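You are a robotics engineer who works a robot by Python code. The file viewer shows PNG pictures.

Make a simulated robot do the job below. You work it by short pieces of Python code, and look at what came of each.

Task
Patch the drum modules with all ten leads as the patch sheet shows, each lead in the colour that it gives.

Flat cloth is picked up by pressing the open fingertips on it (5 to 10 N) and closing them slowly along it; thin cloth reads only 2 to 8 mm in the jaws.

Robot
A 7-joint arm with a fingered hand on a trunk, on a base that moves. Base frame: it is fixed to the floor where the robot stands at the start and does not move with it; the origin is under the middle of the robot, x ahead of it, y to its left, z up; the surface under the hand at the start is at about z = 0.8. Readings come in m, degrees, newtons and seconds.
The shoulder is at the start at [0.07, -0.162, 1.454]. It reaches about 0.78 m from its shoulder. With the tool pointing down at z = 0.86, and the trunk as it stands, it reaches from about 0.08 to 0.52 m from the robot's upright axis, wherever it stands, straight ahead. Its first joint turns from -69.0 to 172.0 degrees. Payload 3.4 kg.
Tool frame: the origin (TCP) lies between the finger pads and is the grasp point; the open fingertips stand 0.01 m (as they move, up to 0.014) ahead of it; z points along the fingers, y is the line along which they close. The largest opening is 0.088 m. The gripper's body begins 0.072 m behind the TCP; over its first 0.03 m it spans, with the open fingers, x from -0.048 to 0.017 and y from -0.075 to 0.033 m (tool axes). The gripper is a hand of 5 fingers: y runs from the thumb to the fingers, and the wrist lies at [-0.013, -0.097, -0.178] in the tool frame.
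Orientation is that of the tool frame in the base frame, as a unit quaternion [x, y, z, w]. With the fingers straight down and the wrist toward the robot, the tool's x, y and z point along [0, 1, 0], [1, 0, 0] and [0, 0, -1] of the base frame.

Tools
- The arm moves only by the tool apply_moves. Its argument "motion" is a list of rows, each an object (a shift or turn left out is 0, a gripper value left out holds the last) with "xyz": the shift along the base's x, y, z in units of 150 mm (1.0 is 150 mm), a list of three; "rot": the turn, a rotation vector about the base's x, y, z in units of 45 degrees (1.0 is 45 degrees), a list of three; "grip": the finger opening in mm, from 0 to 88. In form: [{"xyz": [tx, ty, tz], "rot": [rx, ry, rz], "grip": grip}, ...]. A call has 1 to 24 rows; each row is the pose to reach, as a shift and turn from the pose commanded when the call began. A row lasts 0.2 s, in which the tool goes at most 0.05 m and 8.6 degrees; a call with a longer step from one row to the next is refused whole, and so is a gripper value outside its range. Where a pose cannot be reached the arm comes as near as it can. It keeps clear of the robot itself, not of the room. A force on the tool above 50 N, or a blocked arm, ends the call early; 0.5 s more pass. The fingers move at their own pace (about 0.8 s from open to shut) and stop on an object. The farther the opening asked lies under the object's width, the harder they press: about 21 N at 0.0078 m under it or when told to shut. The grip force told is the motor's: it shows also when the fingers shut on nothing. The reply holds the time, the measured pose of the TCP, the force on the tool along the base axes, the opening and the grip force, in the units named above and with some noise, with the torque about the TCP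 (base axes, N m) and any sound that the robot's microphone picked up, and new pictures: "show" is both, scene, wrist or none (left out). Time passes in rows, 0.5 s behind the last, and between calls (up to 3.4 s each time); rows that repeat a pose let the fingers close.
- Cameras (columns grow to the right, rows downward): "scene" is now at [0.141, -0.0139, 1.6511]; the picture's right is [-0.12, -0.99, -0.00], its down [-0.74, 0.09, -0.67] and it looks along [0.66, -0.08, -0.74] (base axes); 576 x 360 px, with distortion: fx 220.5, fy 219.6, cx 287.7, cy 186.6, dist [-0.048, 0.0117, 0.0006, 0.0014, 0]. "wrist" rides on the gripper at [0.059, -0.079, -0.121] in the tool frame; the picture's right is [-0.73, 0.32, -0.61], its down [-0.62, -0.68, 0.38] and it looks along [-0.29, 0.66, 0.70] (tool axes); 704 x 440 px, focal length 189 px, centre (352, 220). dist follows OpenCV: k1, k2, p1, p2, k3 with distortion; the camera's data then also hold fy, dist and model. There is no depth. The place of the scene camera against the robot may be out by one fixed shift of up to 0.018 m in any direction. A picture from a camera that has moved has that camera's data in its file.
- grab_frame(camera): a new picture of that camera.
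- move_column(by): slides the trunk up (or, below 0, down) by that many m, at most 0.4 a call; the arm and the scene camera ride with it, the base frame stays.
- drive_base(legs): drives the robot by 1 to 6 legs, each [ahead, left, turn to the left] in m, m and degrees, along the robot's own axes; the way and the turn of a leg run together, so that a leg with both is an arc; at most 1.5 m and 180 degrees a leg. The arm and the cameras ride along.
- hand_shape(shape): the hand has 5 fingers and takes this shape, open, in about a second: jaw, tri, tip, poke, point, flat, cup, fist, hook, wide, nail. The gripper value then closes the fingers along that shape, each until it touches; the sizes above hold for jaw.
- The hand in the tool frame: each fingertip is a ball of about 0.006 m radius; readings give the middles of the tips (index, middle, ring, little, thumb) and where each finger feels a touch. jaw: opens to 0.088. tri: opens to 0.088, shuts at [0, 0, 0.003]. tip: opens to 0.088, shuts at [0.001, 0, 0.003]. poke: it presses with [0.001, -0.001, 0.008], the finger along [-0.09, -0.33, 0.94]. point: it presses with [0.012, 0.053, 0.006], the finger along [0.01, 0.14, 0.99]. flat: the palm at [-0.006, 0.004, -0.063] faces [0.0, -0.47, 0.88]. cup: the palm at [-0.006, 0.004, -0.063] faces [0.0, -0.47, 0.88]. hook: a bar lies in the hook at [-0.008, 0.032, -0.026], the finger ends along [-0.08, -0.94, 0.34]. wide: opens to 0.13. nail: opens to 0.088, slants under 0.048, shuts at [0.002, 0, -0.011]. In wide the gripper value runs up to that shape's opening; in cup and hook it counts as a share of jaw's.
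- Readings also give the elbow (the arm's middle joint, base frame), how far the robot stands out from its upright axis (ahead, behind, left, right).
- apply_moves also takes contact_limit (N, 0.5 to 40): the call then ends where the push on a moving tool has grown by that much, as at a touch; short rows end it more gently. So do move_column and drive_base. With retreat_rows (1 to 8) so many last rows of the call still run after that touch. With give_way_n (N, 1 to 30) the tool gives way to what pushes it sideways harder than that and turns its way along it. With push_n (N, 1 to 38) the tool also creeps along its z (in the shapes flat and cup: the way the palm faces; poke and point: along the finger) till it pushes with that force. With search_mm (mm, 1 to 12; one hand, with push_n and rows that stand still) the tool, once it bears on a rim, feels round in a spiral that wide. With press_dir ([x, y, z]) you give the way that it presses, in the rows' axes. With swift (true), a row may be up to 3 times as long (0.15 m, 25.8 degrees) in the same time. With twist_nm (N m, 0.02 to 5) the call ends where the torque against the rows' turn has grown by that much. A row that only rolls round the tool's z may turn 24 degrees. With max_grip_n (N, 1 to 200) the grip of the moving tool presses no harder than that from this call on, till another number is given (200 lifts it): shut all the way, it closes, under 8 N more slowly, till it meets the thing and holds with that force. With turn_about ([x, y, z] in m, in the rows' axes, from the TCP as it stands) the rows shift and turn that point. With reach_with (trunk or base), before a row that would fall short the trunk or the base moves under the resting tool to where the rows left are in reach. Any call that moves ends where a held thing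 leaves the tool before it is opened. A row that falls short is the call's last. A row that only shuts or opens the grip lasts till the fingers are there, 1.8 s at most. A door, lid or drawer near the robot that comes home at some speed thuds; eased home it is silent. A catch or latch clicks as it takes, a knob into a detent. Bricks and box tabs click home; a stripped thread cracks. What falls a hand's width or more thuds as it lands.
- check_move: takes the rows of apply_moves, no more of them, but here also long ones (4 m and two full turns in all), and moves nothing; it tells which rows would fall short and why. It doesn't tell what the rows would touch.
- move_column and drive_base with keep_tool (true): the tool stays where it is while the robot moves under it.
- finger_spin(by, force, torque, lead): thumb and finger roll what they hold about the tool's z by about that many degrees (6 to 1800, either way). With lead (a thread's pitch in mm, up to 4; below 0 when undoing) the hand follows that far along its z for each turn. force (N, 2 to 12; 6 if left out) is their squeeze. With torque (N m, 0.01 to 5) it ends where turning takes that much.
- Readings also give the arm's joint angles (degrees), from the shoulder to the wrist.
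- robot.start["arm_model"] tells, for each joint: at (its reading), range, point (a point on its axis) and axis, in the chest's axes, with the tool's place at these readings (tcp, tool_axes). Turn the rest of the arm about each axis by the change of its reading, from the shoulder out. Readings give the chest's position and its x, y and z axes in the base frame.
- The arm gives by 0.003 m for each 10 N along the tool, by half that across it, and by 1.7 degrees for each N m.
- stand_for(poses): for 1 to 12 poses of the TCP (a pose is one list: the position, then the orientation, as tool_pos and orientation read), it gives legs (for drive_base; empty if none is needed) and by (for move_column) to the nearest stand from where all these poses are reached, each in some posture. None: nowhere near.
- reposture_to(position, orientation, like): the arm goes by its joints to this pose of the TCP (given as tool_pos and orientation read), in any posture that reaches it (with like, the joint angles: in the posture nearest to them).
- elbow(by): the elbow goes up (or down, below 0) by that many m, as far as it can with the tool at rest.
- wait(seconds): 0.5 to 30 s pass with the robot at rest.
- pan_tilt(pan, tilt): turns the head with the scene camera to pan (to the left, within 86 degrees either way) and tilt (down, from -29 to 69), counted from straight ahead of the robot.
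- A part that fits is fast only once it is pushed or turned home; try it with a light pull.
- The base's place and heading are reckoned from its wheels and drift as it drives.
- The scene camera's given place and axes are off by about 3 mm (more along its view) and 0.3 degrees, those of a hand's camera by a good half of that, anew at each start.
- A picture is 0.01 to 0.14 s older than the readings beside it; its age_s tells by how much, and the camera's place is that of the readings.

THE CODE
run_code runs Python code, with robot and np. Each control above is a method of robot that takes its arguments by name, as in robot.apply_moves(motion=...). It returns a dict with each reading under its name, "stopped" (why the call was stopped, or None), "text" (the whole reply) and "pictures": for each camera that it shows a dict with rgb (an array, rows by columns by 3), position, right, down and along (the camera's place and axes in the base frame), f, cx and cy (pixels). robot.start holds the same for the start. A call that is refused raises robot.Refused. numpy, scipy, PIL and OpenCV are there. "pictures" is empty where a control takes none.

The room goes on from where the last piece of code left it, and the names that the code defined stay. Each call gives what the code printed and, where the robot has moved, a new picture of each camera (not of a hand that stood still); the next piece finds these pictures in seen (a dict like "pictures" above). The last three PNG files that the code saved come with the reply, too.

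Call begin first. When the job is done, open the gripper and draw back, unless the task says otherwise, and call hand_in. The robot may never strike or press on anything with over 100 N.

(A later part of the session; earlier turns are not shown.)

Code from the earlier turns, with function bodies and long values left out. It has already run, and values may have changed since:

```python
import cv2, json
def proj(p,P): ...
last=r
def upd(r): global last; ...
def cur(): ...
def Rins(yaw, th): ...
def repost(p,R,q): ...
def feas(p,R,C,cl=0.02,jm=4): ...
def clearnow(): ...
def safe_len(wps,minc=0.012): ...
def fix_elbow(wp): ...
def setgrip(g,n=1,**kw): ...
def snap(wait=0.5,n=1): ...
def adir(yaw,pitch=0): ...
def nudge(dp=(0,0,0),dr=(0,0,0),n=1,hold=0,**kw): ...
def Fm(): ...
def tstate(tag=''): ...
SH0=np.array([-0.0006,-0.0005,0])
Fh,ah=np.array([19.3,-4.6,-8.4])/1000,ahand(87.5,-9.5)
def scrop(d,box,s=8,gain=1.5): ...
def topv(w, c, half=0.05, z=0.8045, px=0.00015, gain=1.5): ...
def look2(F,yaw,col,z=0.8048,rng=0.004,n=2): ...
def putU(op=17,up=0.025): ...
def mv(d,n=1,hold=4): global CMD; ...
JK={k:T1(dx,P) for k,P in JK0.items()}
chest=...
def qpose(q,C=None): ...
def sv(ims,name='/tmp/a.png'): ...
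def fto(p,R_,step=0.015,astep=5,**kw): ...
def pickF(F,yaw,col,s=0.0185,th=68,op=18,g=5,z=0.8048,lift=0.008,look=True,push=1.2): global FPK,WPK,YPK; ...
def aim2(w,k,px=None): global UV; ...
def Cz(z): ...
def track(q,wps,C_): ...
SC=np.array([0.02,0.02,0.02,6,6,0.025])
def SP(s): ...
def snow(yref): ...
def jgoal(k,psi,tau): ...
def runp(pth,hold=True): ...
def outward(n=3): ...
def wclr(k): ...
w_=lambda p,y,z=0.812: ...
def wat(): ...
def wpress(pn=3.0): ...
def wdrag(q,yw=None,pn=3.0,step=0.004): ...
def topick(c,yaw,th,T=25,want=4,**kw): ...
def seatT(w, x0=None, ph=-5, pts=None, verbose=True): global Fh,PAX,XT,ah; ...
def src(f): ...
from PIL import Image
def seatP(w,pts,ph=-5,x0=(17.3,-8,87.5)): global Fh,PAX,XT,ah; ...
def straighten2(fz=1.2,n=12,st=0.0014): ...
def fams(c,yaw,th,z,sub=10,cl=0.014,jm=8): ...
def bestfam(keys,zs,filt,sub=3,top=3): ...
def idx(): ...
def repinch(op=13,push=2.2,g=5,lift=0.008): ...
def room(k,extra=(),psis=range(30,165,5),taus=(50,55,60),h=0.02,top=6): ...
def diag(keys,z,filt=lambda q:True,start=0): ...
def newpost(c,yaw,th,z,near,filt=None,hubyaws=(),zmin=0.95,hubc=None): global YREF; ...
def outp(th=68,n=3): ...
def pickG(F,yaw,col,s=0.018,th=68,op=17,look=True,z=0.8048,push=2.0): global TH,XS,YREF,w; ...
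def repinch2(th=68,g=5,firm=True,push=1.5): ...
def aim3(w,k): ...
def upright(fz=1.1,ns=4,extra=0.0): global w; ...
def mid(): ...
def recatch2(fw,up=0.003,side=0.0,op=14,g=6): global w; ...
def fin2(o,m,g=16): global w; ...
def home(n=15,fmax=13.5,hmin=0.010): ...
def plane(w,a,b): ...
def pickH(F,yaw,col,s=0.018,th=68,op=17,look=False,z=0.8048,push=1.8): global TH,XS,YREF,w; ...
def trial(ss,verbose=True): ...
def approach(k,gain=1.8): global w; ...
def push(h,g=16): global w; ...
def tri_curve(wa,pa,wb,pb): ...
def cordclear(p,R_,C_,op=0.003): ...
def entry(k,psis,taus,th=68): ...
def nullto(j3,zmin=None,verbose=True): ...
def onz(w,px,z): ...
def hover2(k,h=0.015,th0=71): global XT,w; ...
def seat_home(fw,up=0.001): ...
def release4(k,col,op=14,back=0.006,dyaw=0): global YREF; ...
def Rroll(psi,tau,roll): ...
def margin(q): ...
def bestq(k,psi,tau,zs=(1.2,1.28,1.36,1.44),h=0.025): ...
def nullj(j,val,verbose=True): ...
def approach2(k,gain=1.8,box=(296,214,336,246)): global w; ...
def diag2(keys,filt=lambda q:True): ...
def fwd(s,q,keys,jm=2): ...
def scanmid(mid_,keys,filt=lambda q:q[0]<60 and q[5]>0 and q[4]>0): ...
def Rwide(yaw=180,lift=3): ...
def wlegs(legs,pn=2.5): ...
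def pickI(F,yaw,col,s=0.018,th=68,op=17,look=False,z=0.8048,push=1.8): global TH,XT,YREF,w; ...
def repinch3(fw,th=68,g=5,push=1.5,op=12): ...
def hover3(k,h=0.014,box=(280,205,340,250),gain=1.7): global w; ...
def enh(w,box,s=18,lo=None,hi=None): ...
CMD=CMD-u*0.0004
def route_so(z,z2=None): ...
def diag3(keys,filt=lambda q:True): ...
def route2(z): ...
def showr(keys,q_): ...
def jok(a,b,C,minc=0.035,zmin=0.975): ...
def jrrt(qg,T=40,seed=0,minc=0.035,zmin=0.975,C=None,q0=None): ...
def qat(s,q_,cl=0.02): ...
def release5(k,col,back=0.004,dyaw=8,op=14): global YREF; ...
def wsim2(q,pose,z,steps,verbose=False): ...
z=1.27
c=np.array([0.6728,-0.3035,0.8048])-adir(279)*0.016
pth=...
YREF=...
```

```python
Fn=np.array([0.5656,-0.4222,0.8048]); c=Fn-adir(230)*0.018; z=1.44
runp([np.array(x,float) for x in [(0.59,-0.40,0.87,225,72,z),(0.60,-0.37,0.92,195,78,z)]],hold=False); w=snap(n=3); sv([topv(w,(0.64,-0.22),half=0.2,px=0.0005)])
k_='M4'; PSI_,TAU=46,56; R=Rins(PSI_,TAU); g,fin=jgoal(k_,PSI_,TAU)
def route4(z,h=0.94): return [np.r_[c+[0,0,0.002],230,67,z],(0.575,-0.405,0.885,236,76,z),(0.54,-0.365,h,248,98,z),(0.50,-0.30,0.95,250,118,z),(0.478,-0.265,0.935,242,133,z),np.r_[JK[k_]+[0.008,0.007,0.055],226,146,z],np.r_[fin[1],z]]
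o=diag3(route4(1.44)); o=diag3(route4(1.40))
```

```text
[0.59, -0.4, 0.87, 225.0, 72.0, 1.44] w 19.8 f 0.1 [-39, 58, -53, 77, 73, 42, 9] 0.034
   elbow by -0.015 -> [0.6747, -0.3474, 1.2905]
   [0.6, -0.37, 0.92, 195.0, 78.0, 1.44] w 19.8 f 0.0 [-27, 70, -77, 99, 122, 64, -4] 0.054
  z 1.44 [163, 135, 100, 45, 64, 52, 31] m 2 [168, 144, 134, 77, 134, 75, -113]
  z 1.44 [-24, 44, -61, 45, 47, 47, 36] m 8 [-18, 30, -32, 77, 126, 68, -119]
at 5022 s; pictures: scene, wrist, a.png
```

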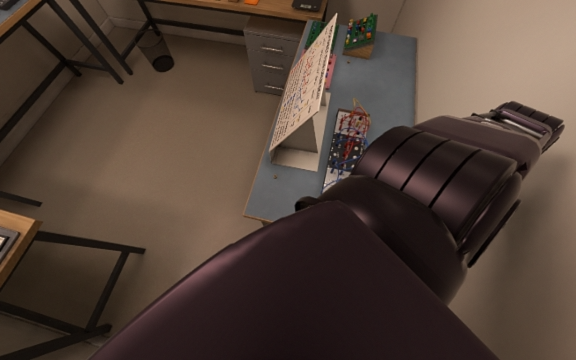

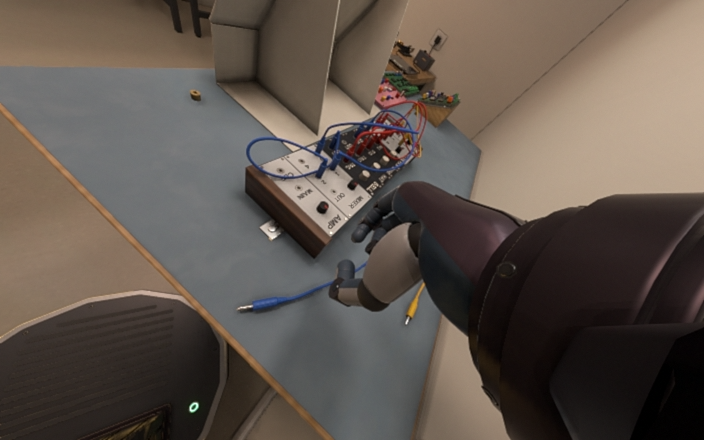

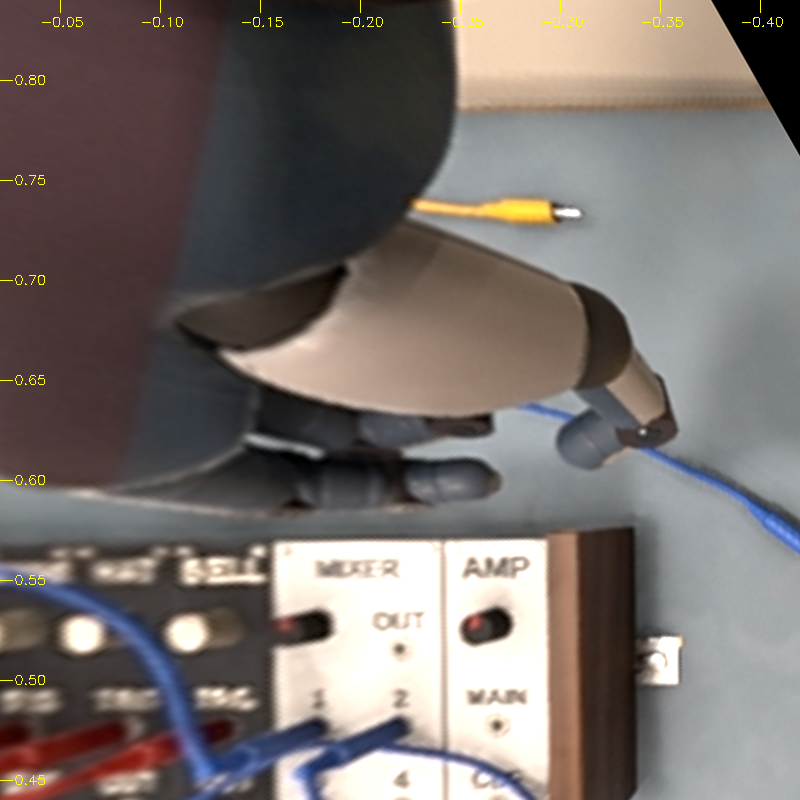

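```python
runp([np.array(x,float) for x in [(0.668,-0.37,0.87,178,84,z)]],hold=False); w=snap(n=3); sv([topv(w,(0.64,-0.2),half=0.15,px=0.0004)])
runp([np.array(x,float) for x in [(0.60,-0.40,0.87,215,74,z),np.r_[c+[0.006,0.007,0.022],230,67,z]]],hold=False); print(trial(route4(1.44)))
```

```text
[0.67, -0.37, 0.87, 178.0, 84.0, 1.44] w 19.8 f 0.0 [-28, 60, -77, 83, 133, 64, 5] 0.050
   [0.6, -0.4, 0.87, 215.0, 74.0, 1.44] w 19.8 f 0.1 [-22, 61, -84, 79, 99, 57, 3] 0.042
   [0.58, -0.4, 0.83, 230.0, 67.0, 1.44] w 19.8 f 0.1 [-13, 52, -91, 55, 75, 55, 25] 0.043
    [0.577, -0.408, 0.807, 230.0, 67.0, 1.44] m 26 arm 44 hand 11 table [-12, 46, -92, 46, 73, 55, 29]
    [0.575, -0.405, 0.885, 236.0, 76.0, 1.44] m 27 arm 49 hand 16 case [-17, 66, -85, 84, 88, 49, -6]
    [0.54, -0.365, 0.94, 248.0, 98.0, 1.44] m 30 arm 67 hand 63 case [-16, 77, -81, 108, 114, 51, -55]
    [0.5, -0.3, 0.95, 250.0, 118.0, 1.44] m 21 arm 73 hand 70 M2 [-9, 75, -78, 111, 131, 60, -83]
    [0.478, -0.265, 0.935, 242.0, 133.0, 1.44] m 8 arm 85 hand 49 M2 [-6, 65, -73, 104, 140, 73, -98]
    [0.471, -0.253, 0.9, 226.0, 146.0, 1.44] m -50 arm -1000 hand 18 M2 [-6, 56, -69, 97, 144, 80, -103]
    [0.463, -0.26, 0.865, 226.0, 146.0, 1.44] m -50 arm -1000 hand 11 case [-4, 41, -63, 77, 143, 81, -106]
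False
at 5028 s; pictures: scene, wrist, a.png
```

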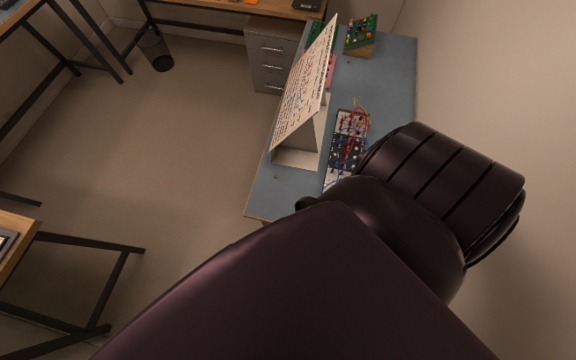

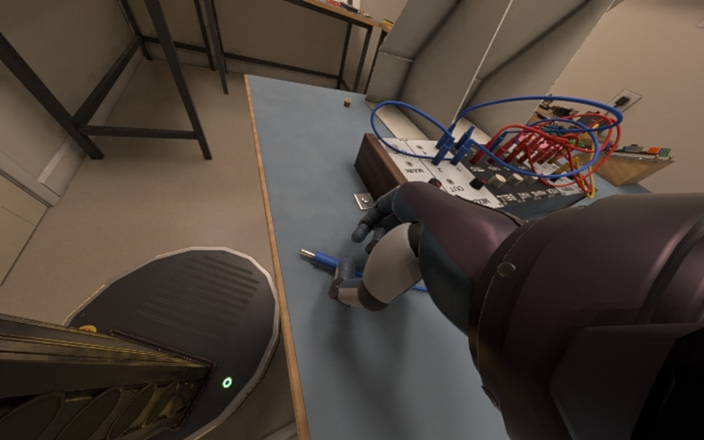

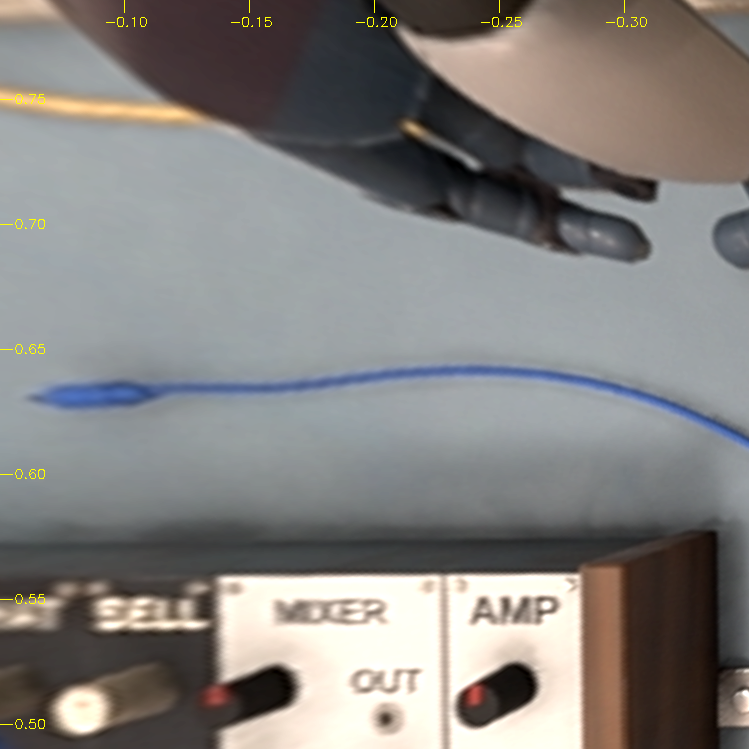

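```python
nullj(2,-52)
def route4(z): return [np.r_[c+[0,0,0.002],230,67,z],(0.588,-0.39,0.872,234,74,z),(0.55,-0.345,0.93,250,97,z),(0.505,-0.295,0.945,252,118,z),(0.478,-0.262,0.935,243,133,z),np.r_[JK[k_]+[0.008,0.007,0.055],226,146,z],np.r_[fin[1],z]]
print(trial(route4(1.44))); F2,y2,rms,w=look2(Fn,230,'b',rng=0.004); sv([IML,topv(w,F2[:2],half=0.03,px=0.0001)])
```

```text
null 2 [-32.2, 47.8, -49.0, 56.2, 41.9, 41.8, 35.3] 0.044
    [0.577, -0.408, 0.807, 230.0, 67.0, 1.44] m 36 arm 45 hand 11 table [-27, 42, -52, 45, 38, 45, 39]
    [0.588, -0.39, 0.872, 234.0, 74.0, 1.44] m 20 arm 20 hand 15 case [-46, 55, -36, 75, 51, 32, 17]
    [0.55, -0.345, 0.93, 250.0, 97.0, 1.44] m 2 arm -20 hand 46 case [-64, 42, 7, 102, 62, -2, -35]
    [0.505, -0.295, 0.945, 252.0, 118.0, 1.44] m 5 arm -15 hand 64 M2 [-50, 16, 23, 108, 34, -20, -46]
    [0.478, -0.262, 0.935, 243.0, 133.0, 1.44] m 20 arm -36 hand 49 M2 [-34, -3, 31, 104, 11, -19, -52]
    [0.471, -0.253, 0.9, 226.0, 146.0, 1.44] m -50 arm -1000 hand 18 M2 [-17, -20, 47, 93, -9, -6, -56]
    [0.463, -0.26, 0.865, 226.0, 146.0, 1.44] m -50 arm -1000 hand 11 case [-5, -22, 60, 77, -15, 9, -61]
False
  plug [ 0.5659 -0.4204  0.8048] yaw 233.0 rms 0.31 | edge [-0.2 -1.3] 1.1
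at 5031 s; pictures: scene, wrist, a.png
```

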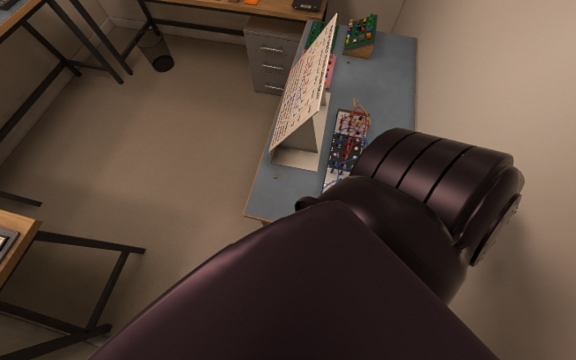

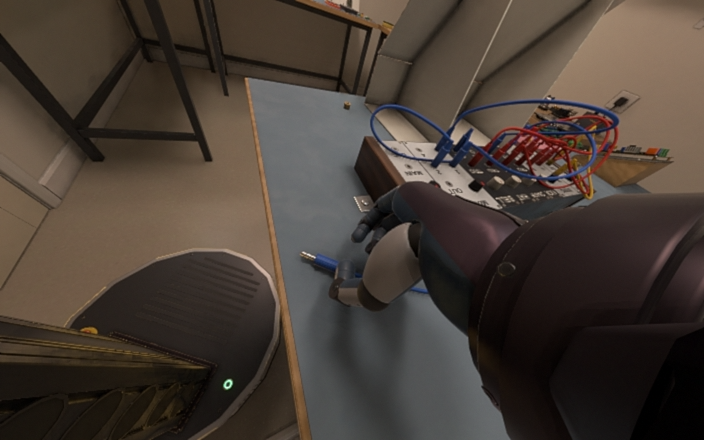

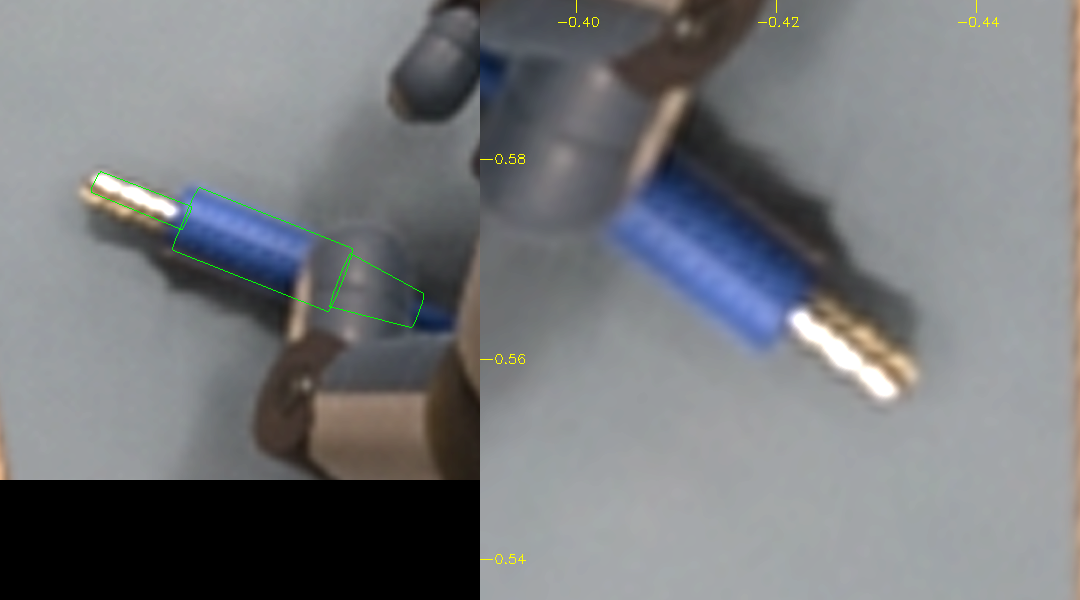

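```python
def fwd2(s,q,keys):
    M=99;CA=1
    for t in keys:
        t=np.array(t,float); n=max(1,int(np.ceil(np.abs((t-s)/SC).max())))
        for i in range(1,n+1):
            x=s+(t-s)*i/n; m,cl,q=track(q,[SP(x)],Cz(x[5])); M=min(M,m); CA=min(CA,cl)
        s=t
    return M,CA,q
s0=snow(YREF); Q,E=feas(*cur(),chest(),cl=0.016,jm=6); Q=sorted([q for q in Q if np.degrees(q[0])<30 and np.degrees(q[5])>0 and -85<np.degrees(q[2])<-50],key=lambda q:q[2])
def route4b(z,yw): return [np.r_[c+[0,0,0.002],230,67,z],(0.588,-0.39,0.872,yw-8,76,z),(0.55,-0.345,0.93,yw,97,z),(0.505,-0.295,0.945,yw+6,118,z),(0.478,-0.262,0.935,240,133,z),np.r_[JK[k_]+[0.008,0.007,0.055],226,146,z],np.r_[fin[1],z]]
for q in Q:
    o=[fwd2(s0,q,route4b(1.44,yw)) for yw in (236,248)]
    print(np.round(np.degrees(q)).astype(int).tolist(),' | '.join('m %.0f arm %.0f %s'%(r[0],r[1]*1000,np.round(np.degrees(r[2])).astype(int).tolist()) for r in o))
```

```text
[-17, 53, -83, 57, 70, 52, 26] m 0 arm 45 [-10, 37, -50, 77, 136, 76, -111] | m 0 arm 45 [-10, 37, -50, 77, 136, 76, -111]
[-20, 52, -76, 57, 65, 50, 27] m 0 arm 45 [-11, 36, -48, 77, 135, 75, -112] | m 1 arm 45 [-12, 36, -47, 77, 134, 75, -113]
[-24, 51, -69, 57, 59, 47, 29] m 4 arm 34 [-14, 34, -41, 77, 131, 73, -115] | m 4 arm 41 [-15, 34, -40, 77, 130, 72, -116]
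[-27, 51, -62, 57, 54, 45, 31] m 6 arm 18 [-16, 32, -36, 77, 128, 70, -117] | m 8 arm 26 [-17, 31, -34, 77, 127, 69, -118]
[-30, 49, -55, 57, 48, 43, 33] m 5 arm -4 [-18, 29, -31, 77, 125, 67, -120] | m 3 arm -4 [-19, 28, -28, 77, 123, 66, -121]
at 5031 s; pictures: none, as the robot has not moved
```

```python
q=min(Q,key=lambda q:abs(np.degrees(q[2])+62)); repost(*qpose(q),q); print(last['joint angles'])
car=route4b(1.44,248); print(trial(car))
Fn=np.array([0.5655,-0.4218,0.8048]); ok=pickI(Fn,232,'b',th=66,s=0.0175,push=2.4); print(ok,last['joint angles'])
```

```text
[-28.1, 49.9, -59.2, 56.6, 51.7, 44.6, 31.1]
    [0.577, -0.408, 0.807, 230.0, 67.0, 1.44] m 34 arm 44 hand 11 table [-24, 44, -62, 46, 48, 47, 35]
    [0.588, -0.39, 0.872, 240.0, 76.0, 1.44] m 28 arm 35 hand 13 case [-38, 60, -50, 76, 59, 36, 9]
    [0.55, -0.345, 0.93, 248.0, 97.0, 1.44] m 11 arm 19 hand 47 case [-55, 69, -29, 102, 105, 31, -55]
    [0.505, -0.295, 0.945, 254.0, 118.0, 1.44] m 13 arm 27 hand 64 M2 [-44, 68, -33, 108, 125, 44, -92]
    [0.478, -0.262, 0.935, 240.0, 133.0, 1.44] m 20 arm 37 hand 49 M2 [-32, 54, -34, 104, 136, 61, -114]
    [0.471, -0.253, 0.9, 226.0, 146.0, 1.44] m 9 arm 61 hand 18 M2 [-22, 36, -32, 88, 131, 72, -123]
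    [0.463, -0.26, 0.865, 226.0, 146.0, 1.44] m 10 arm 73 hand 11 case [-18, 29, -30, 77, 125, 67, -120]
True
  down -1.6  shut -0.4 w 6.1 f 2.8 Fz 1.5 sep 18.7 I[  3.3   6.7 -10.2] T[  1.6 -11.8 -12.5] t0[-1.6 -2.9  1.4] t4[1.  4.8 3. ]
  lift w 5.8 f 2.6 Fz 0.5 sep 18.7 I[  3.3   6.7 -10.2] T[  1.6 -11.8 -12.5] t0[-1.2 -3.4  0.4] t4[0.1 4.8 2.7]
  outward 4.4
  z 0.8055
  shut w 6.6 f 3.5 Fz 1.1 sep 16.6 I[  3.2   6.9 -10.8] T[  2.5  -9.7 -11.7] t0[-1.  -3.1  1.1] t4[-1.4  4.3  2.7]
  lift w 6.3 f 3.0 Fz 0.3 sep 16.7 I[  3.2   6.9 -10.8] T[  2.4  -9.8 -11.2] t0[-1.3 -2.5 -0.3] t4[0.  4.9 0.7]
  outward 2.7
  seat s 19.0 z -9.6 theta 67.3 ym -0.3 tip [32.8 -3.2  3.1] n 47 rms 0.92
True [-24.8, 45.8, -61.6, 49.0, 47.0, 46.6, 34.1]
at 5050 s; pictures: scene, wrist, a.png
```

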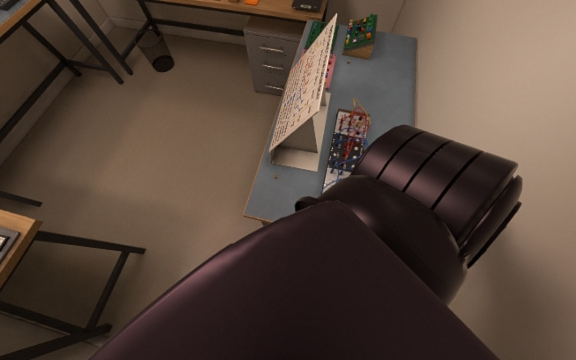

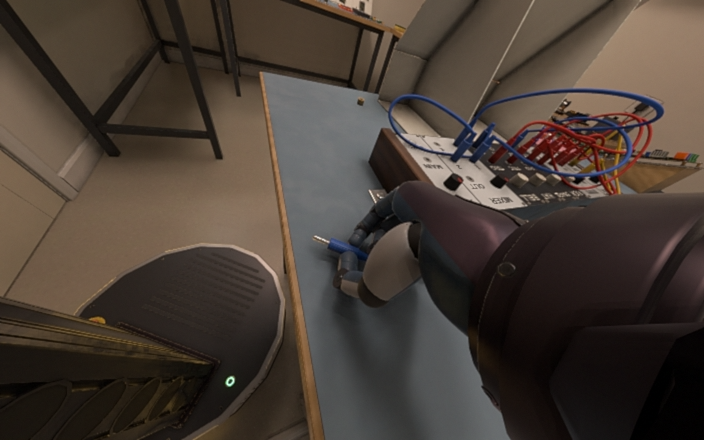

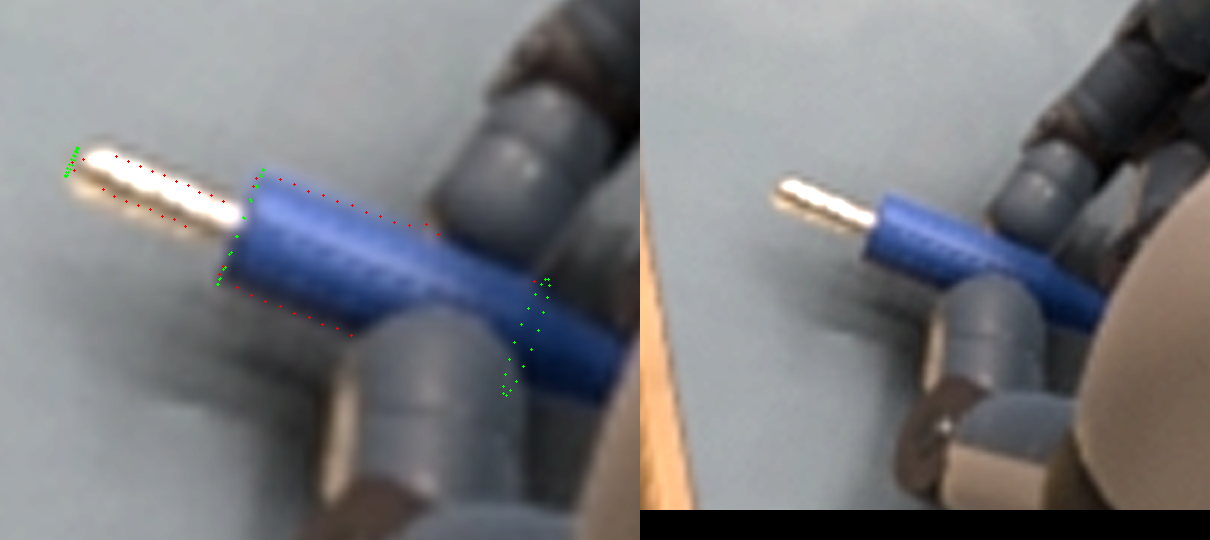

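```python
car=[(0.588,-0.39,0.872,240,76,z),(0.55,-0.345,0.93,248,97,z),(0.51,-0.29,0.95,253,118,z),(0.48,-0.252,0.945,241,132,z)]
ims=[]
if trial(car):
    ok=runp([np.array(x,float) for x in car]); w=snap(n=2); Image.fromarray(scrop(w,(100,40,460,400),s=3,gain=1.4)).save('/tmp/b.png'); sv([cv2.resize(i,None,fx=0.6,fy=0.6) for i in ims])
```

```text
[0.588, -0.39, 0.872, 240.0, 76.0, 1.44] m 27 arm 34 hand 14 case [-39, 60, -49, 76, 59, 35, 9]
    [0.55, -0.345, 0.93, 248.0, 97.0, 1.44] m 10 arm 18 hand 47 case [-56, 68, -27, 102, 104, 30, -55]
    [0.51, -0.29, 0.95, 253.0, 118.0, 1.44] m 12 arm 25 hand 67 M2 [-46, 69, -33, 108, 125, 45, -90]
    [0.48, -0.252, 0.945, 241.0, 132.0, 1.44] m 21 arm 38 hand 58 M2 [-33, 58, -33, 106, 138, 60, -112]
   [0.59, -0.39, 0.87, 240.0, 76.0, 1.44] w 5.8 f 2.9 [-40, 60, -48, 76, 59, 35, 9] 0.033
   elbow by -0.006 -> [0.6849, -0.3455, 1.3069]
Traceback (most recent call last):
  File "code720", line 4, in <module>
    ok=runp([np.array(x,float) for x in car]); w=snap(n=2); Image.fromarray(scrop(w,(100,40,460,400),s=3,gain=1.4)).save('/tmp/b.png'); sv([cv2.resize(i,None,fx=0.6,fy=0.6) for i in ims])
  File "code400", line 9, in runp
    seg(t); print('  ',np.round(t,2).tolist(),'w %.1f f %.1f'%(last['grip_width']*1000,last['grasp_force']),np.round(last['joint angles']).astype(int).tolist(),'%.3f'%clearnow())
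    ~~~^^^
  File "code400", line 5, in seg
    n=max(1,int(np.ceil(np.abs((t[:5]-s[:5])/(SC[:5]*[1,1,1,0.75,0.75] if sc is None else sc)).max()))); follow([SP(s+(t-s)*i/n) for i in range(1,n+1)])
                                                                                                         ~~~~~~^^^^^^^^^^^^^^^^^^^^^^^^^^^^^^^^^^^^^^^^^
Short: no room: 0.012 at [ 0.5707 -0.3696  0.8844]
at 5055 s; pictures: scene, wrist
```

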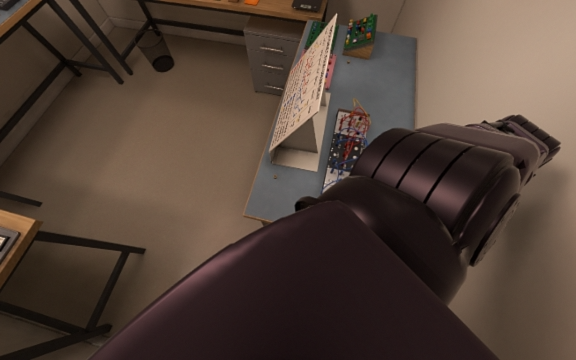

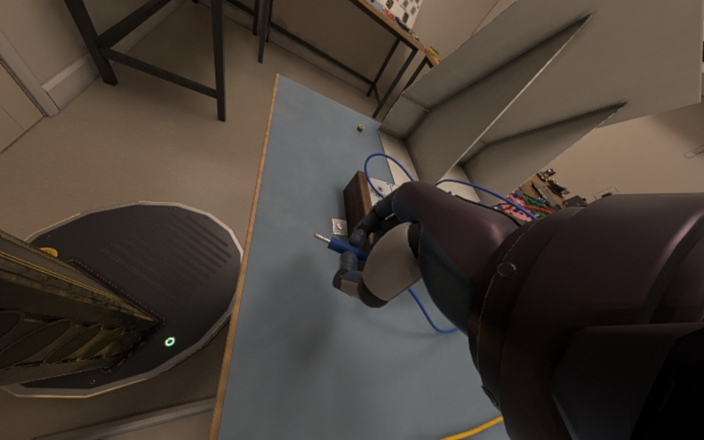

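```python
tstate(); print(np.round(snow(YREF),3),last['joint angles'],clearnow(),last['elbow'])
for car in ([(0.55,-0.345,0.93,248,97,z),(0.51,-0.29,0.95,253,118,z),(0.48,-0.252,0.945,241,132,z)],[(0.56,-0.345,0.925,236,92,z),(0.515,-0.29,0.95,245,114,z),(0.48,-0.252,0.945,241,132,z)]):
    print(trial(car+[np.r_[JK[k_]+[0.008,0.007,0.055],226,146,z],np.r_[fin[1],z]]))
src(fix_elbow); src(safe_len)
```

```text
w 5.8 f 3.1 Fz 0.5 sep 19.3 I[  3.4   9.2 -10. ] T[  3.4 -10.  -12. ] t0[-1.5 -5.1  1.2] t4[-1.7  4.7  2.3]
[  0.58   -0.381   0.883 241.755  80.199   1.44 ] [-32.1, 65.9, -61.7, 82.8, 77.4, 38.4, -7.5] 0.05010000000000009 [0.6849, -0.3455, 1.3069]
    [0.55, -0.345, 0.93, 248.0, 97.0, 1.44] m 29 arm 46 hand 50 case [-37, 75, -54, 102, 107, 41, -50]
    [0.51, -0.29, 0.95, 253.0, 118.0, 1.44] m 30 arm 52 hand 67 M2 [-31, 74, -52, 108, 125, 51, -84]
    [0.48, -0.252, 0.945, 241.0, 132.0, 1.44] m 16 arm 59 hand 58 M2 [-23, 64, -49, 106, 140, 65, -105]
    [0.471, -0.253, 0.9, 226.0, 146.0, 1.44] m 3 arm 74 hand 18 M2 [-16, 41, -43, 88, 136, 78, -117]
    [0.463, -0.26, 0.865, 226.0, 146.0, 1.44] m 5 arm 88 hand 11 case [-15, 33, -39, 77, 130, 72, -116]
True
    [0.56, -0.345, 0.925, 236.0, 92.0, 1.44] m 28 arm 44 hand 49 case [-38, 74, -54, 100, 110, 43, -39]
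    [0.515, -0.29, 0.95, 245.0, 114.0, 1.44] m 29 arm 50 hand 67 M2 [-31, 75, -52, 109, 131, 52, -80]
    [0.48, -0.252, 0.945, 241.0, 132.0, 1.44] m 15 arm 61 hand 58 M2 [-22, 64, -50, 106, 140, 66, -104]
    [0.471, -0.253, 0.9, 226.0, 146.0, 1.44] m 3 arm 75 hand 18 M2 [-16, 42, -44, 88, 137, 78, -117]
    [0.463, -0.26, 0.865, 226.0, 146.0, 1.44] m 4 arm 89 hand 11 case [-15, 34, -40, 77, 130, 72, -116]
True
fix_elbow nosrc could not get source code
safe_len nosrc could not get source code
at 5055 s; pictures: none, as the robot has not moved
```

```python
car=[(0.55,-0.345,0.93,248,97,z),(0.51,-0.29,0.95,253,118,z),(0.48,-0.252,0.945,241,132,z)]
ims=[]; ok=runp([np.array(x,float) for x in car]); w=snap(n=2); Image.fromarray(scrop(w,(100,40,460,400),s=3,gain=1.4)).save('/tmp/b.png'); sv([cv2.resize(i,None,fx=0.6,fy=0.6) for i in ims])
```

```text
[0.55, -0.34, 0.93, 248.0, 97.0, 1.44] w 6.0 f 3.0 [-38, 75, -54, 103, 108, 41, -50] 0.054
   [0.51, -0.29, 0.95, 253.0, 118.0, 1.44] w 5.0 f 3.2 [-32, 74, -52, 109, 125, 52, -85] 0.062
   [0.48, -0.25, 0.94, 241.0, 132.0, 1.44] w 5.5 f 3.2 [-23, 64, -49, 106, 140, 66, -105] 0.071
at 5068 s; pictures: scene, wrist, b.png, a.png
```

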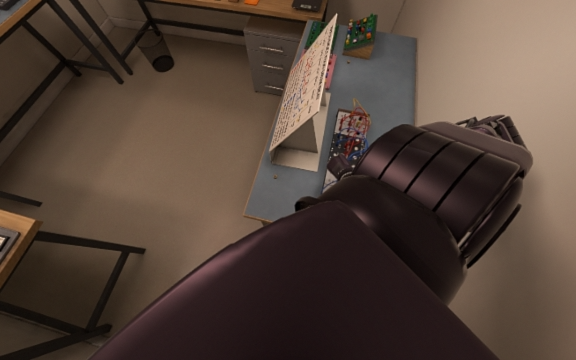

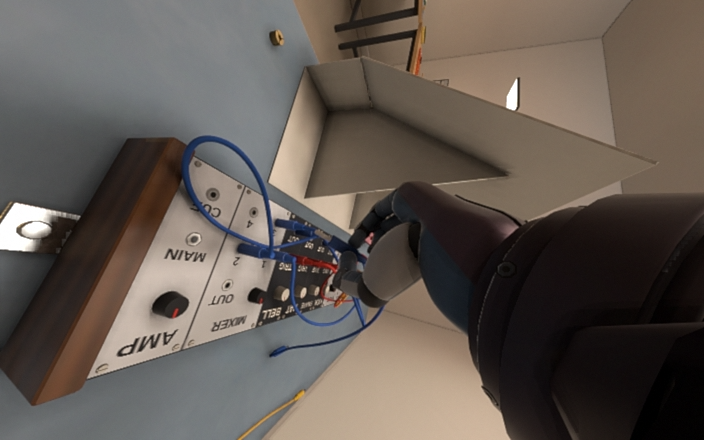

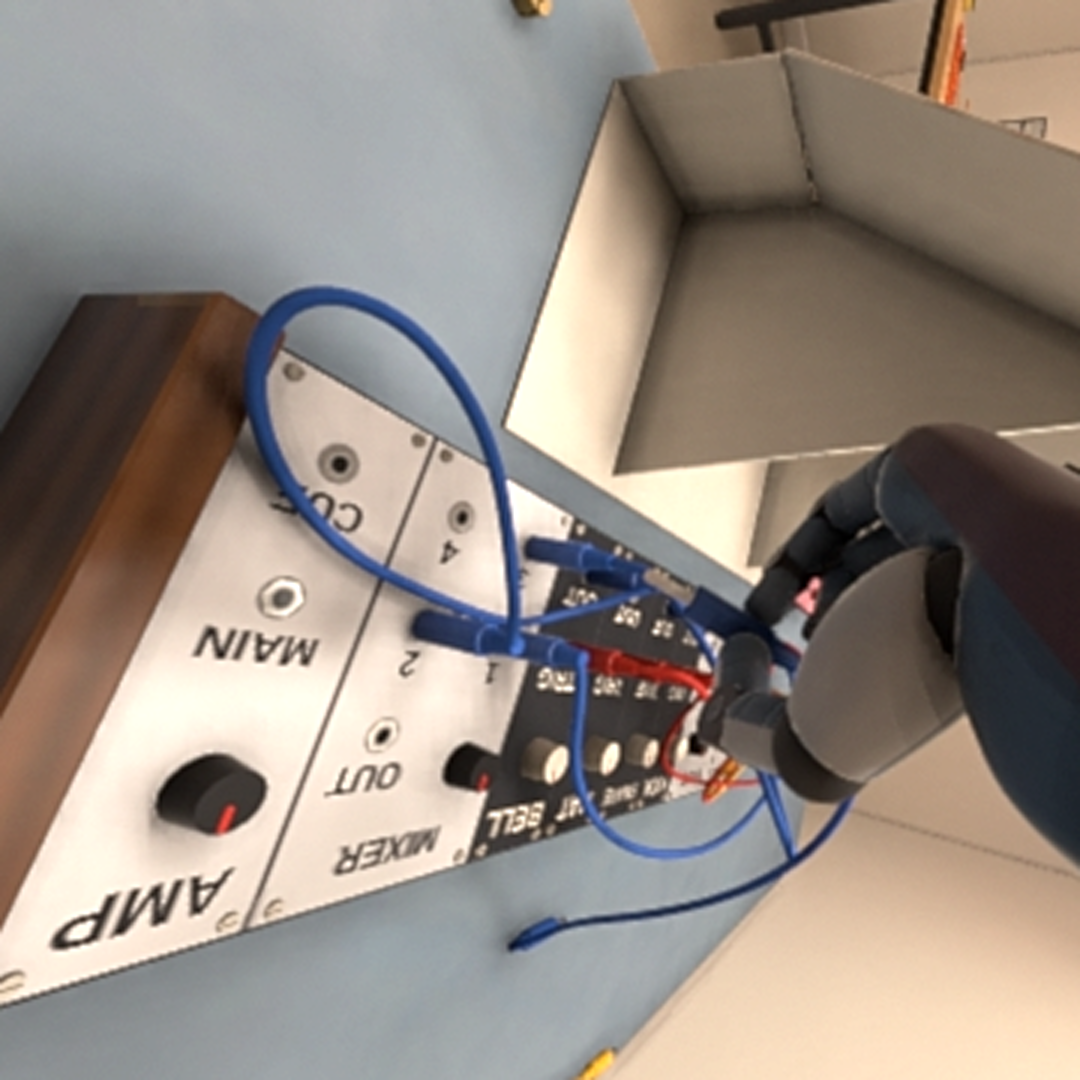

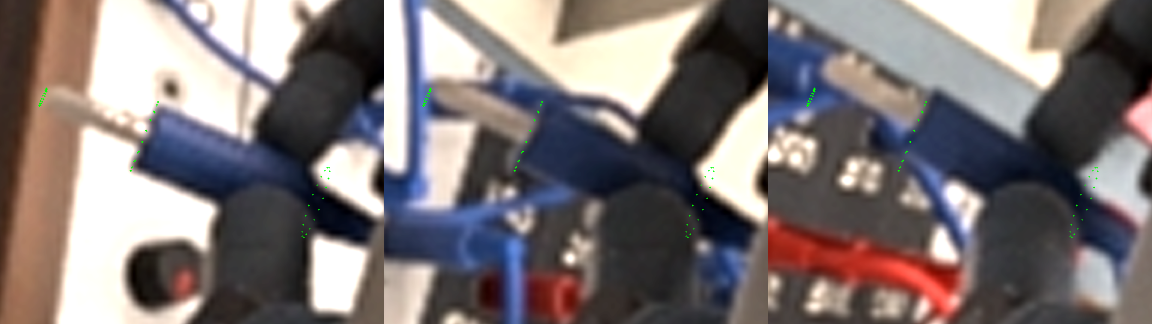

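```python
Q,E=feas(*cur(),chest(),cl=0.016,jm=6); L=sorted([(round(np.degrees(q[2])),round(e[2],4)) for q,e in zip(Q,E) if np.degrees(q[0])<30 and np.degrees(q[5])>0 and np.degrees(q[4])>0]); print(L[::2],last['elbow'])
im=seatT(w,x0=(18.5,-9,84)); entry('M4',[42,46,50],[58,62],th=85)
```

```text
[(-83, np.float64(1.301)), (-60, np.float64(1.2941)), (-41, np.float64(1.2853)), (-28, np.float64(1.2747)), (-17, np.float64(1.2626)), (-9, np.float64(1.2496)), (-2, np.float64(1.2359)), (5, np.float64(1.2219)), (11, np.float64(1.2081))] [0.664, -0.3361, 1.2878]
  seat s 19.3 z -8.3 theta 86.7 ym -0.9 tip [35.6 -3.8 -6.4] n 51 rms 0.94
42 58: 4M3/19M3/13M3/12case | 62: 6M3/19case/13M3/12case
46 58: 4M2/18M2/13M2/12case | 62: 6M2/18M2/13M2/12case
50 58: 2M2/17M2/12M2/12case | 62: 5M2/17M2/12M2/12case
at 5068 s; pictures: none, as the robot has not moved
```

```python
upd(robot.elbow(by=-0.022)); print(last['joint angles'],last['elbow'],clearnow()); tstate(); w=snap(n=3); im=seatT(w); sv([im])
PSI_,TAU=45,61; R=Rins(PSI_,TAU)
keys=[np.r_[JK[k_]+[0.008,0.012,0.075],231,142,z],np.r_[JK[k_]+[0.010,0.010,0.052],225,151,z],np.r_[JK[k_]+[0.010,0.010,0.03],225,151,z],np.r_[fin[1][:3],225,151,z]]; print(trial(keys))
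```

```text
[-38.2, 53.2, -23.8, 106.5, 136.9, 55.7, -118.3] [0.6934, -0.3925, 1.2707] 0.041600000000000026
 w 5.5 f 2.6 Fz -0.8 sep 19.5 I[  2.9   8.9 -10.9] T[  3.2 -10.6 -10.9] t0[-1.1 -4.4  1.8] t4[-0.1  6.1  0.9]
  seat s 19.3 z -8.7 theta 86.0 ym -0.9 tip [35.6 -3.8 -6.3] n 51 rms 0.92
    [0.471, -0.248, 0.92, 231.0, 142.0, 1.44] m 15 arm 49 hand 35 M3 [-28, 40, -26, 96, 132, 66, -125]
    [0.473, -0.25, 0.897, 225.0, 151.0, 1.44] m 10 arm 74 hand 13 M3 [-22, 30, -25, 83, 123, 71, -127]
    [0.473, -0.25, 0.875, 225.0, 151.0, 1.44] m 12 arm 62 hand 3 M2 [-20, 26, -24, 76, 119, 67, -124]
    [0.463, -0.26, 0.865, 225.0, 151.0, 1.44] m 15 arm 52 hand 9 M2 [-19, 23, -24, 73, 116, 66, -123]
False
at 5070 s; pictures: scene, wrist, a.png
```

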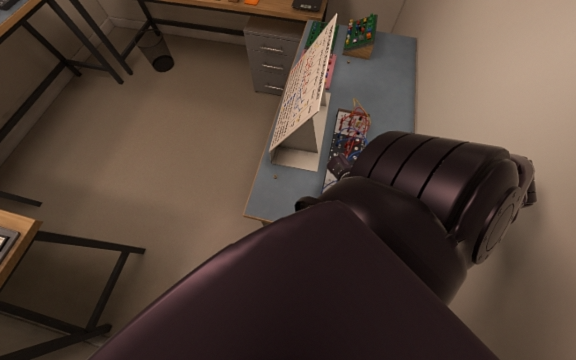

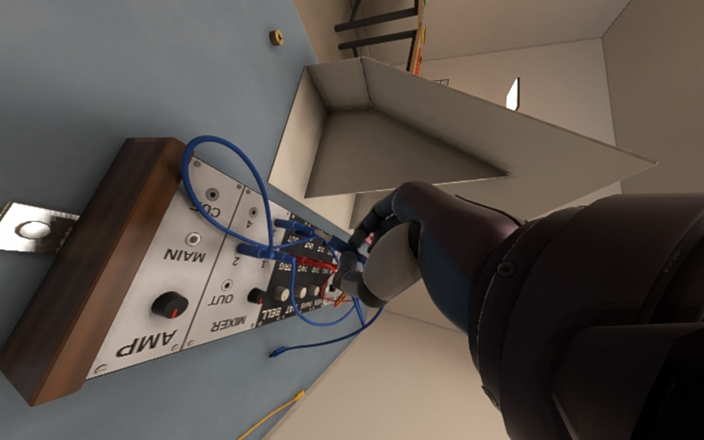

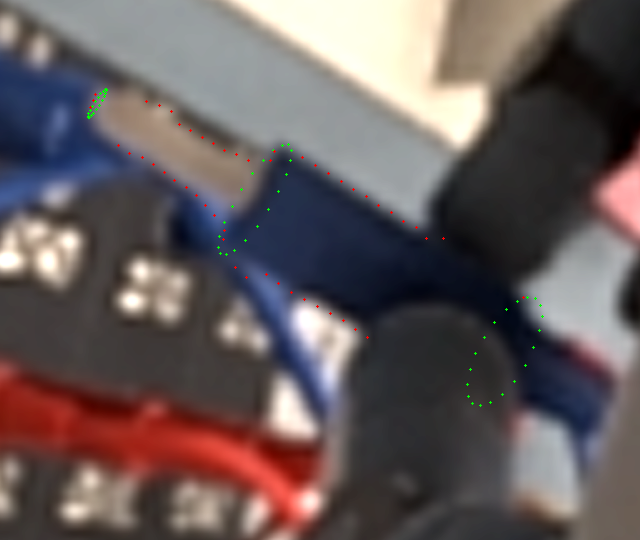

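```python
PSI_,TAU=42,61; R=Rins(PSI_,TAU)
keys=[np.r_[JK[k_]+[0.007,0.011,0.075],229,142,z],np.r_[JK[k_]+[0.009,0.010,0.052],222,151,z]]
for t in keys: r=fto(*SP(t),step=0.008,astep=3,contact_limit=3,hold=1); print(r['stopped'])
YREF=222; w=snap(n=3); tstate(); im=seatT(w); print(outward(2),last['joint angles'],Fm(),clearnow())
sv([im,scrop(w,(200,150,400,315),s=4,gain=1.8)]); print(proj(w,JK[k_]+SH0))
```

```text
None
None
 w 5.5 f 3.1 Fz 0.1 sep 19.3 I[  2.9   8.9 -10.9] T[  2.3 -10.4 -10.4] t0[-1.7 -4.5  2.1] t4[-0.5  5.3  0. ]
  seat s 19.2 z -9.7 theta 79.0 ym -0.7 tip [35.  -3.6 -3.4] n 49 rms 0.91
0.0032037286817425403 [-22.1, 27.3, -22.3, 83.7, 122.9, 71.2, -129.0] [0.25 0.07 0.03] 0.10094113411995795
[[288.7884 218.9191]]
at 5078 s; pictures: scene, wrist, a.png
```

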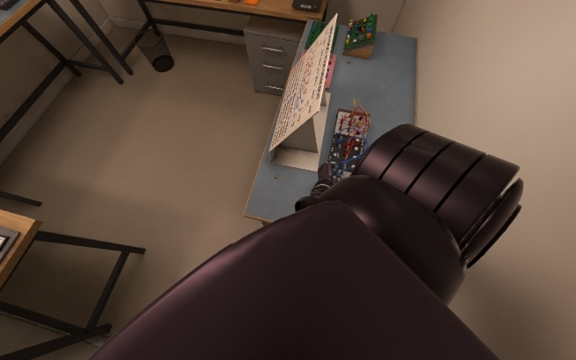

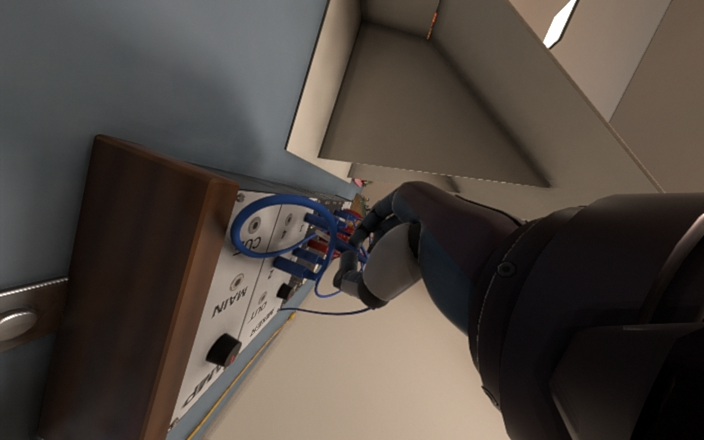

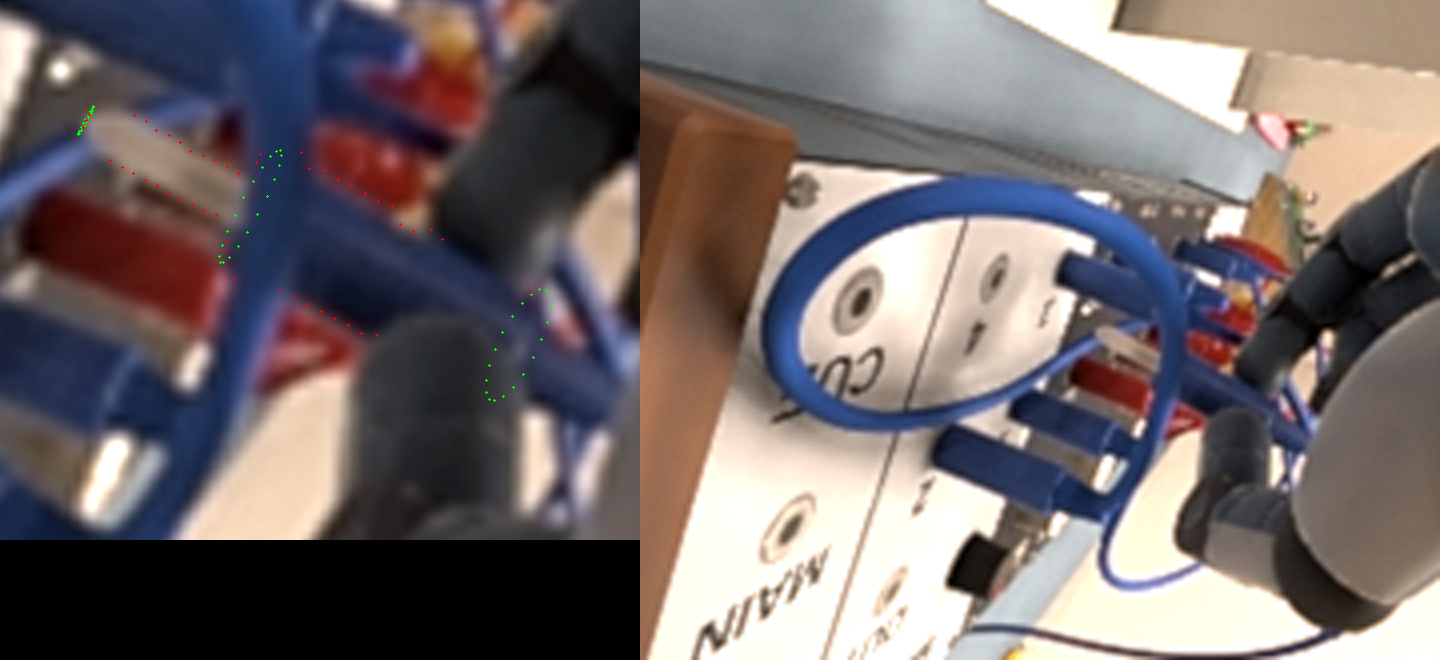

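```python
XT=(19,-9,82); hover3('M4',h=0.011,box=(285,208,345,253),gain=1.7); Image.fromarray(scrop(w,(200,150,400,315),s=4,gain=1.8)).save('/tmp/b.png')
```

```text
None
 w 4.9 f 2.9 Fz -0.2 sep 18.0 I[  2.9   8.9 -10.9] T[  2.3  -9.1 -10.7] t0[-1.1 -4.9  1.5] t4[-0.4  4.   0.7]
  seat s 19.2 z -8.6 theta 84.8 ym -0.1 tip [35.5 -3.  -5.6] n 44 rms 0.87
0.002750683940809695 [-21.8, 23.6, -19.4, 80.5, 119.2, 68.4, -128.7] [ 0.25 -0.01 -0.27] 0.10271525068019491
None
  J shift [ 0. -0.  0.] tip [ 0.2  0.4 12.8] axis [-0.38  0.15 -0.91]
at 5088 s; pictures: scene, wrist, a.png, b.png
```

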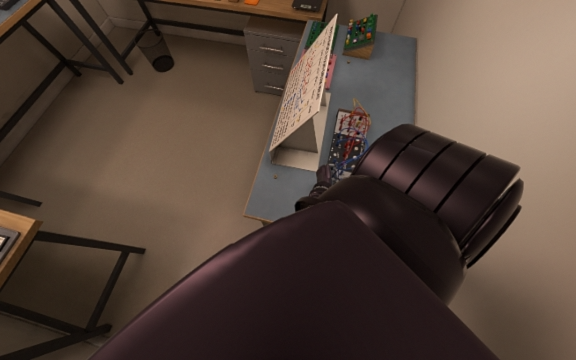

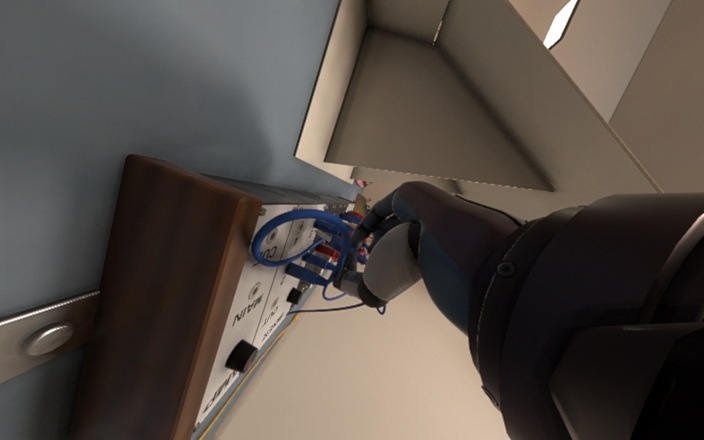

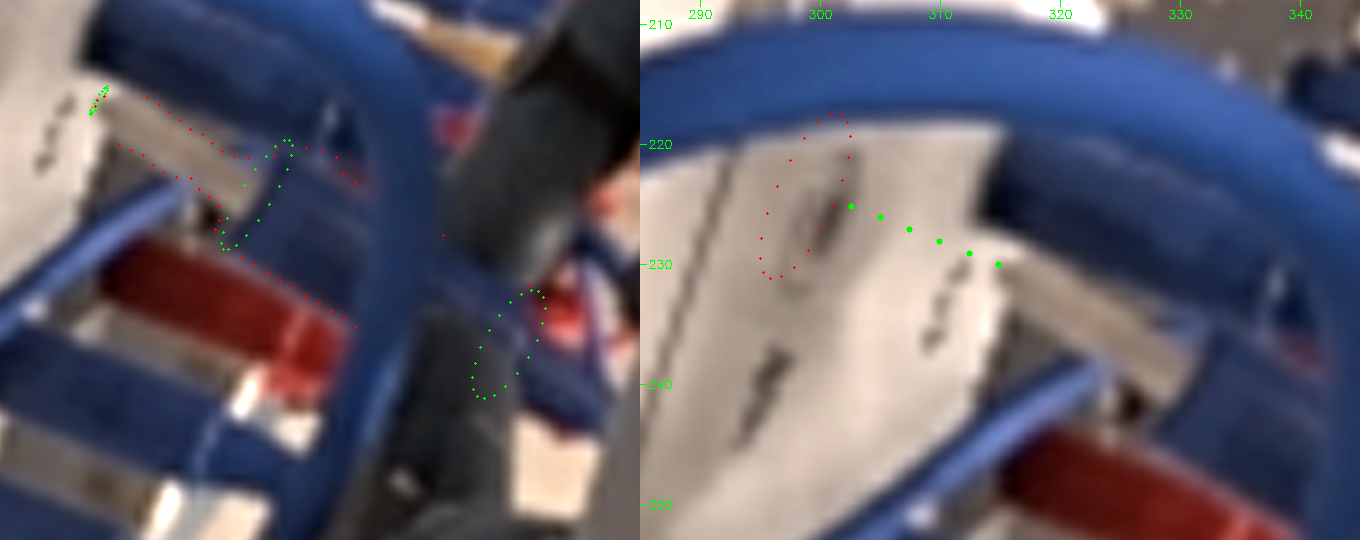

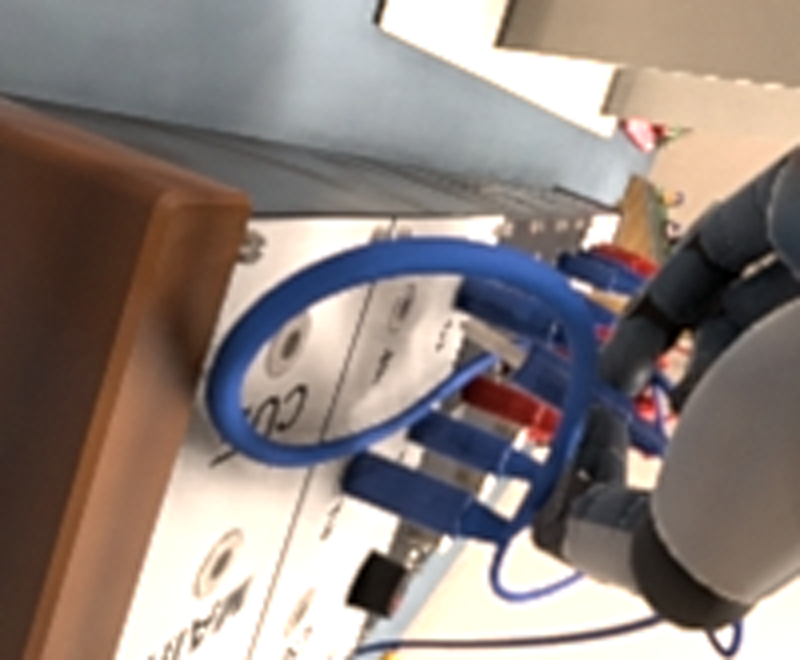

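```python
aim2(w,k_,(300.5,226.3)); mv([0,0,0.008]-CMD,hold=2); mv([0,0,0.004]-CMD,hold=3); print(Fm()); w=snap(n=5); tstate(); bx=(300,216,336,246); sv([scrop(w,(295,205,375,265),s=8,gain=2.0),enh(w,bx,20,35,130)])
```

```text
J shift [ 0.5 -0.9  1.6] tip [-0.3  1.3 11.2] axis [-0.38  0.15 -0.91]
[-0.02  0.19  0.24]
 w 4.9 f 3.4 Fz -0.1 sep 19.0 I[  2.9   8.9 -10.9] T[  2.1 -10.1 -11.4] t0[-1.8 -5.   2.3] t4[0.1 5.1 2. ]
at 5095 s; pictures: scene, wrist, a.png
```

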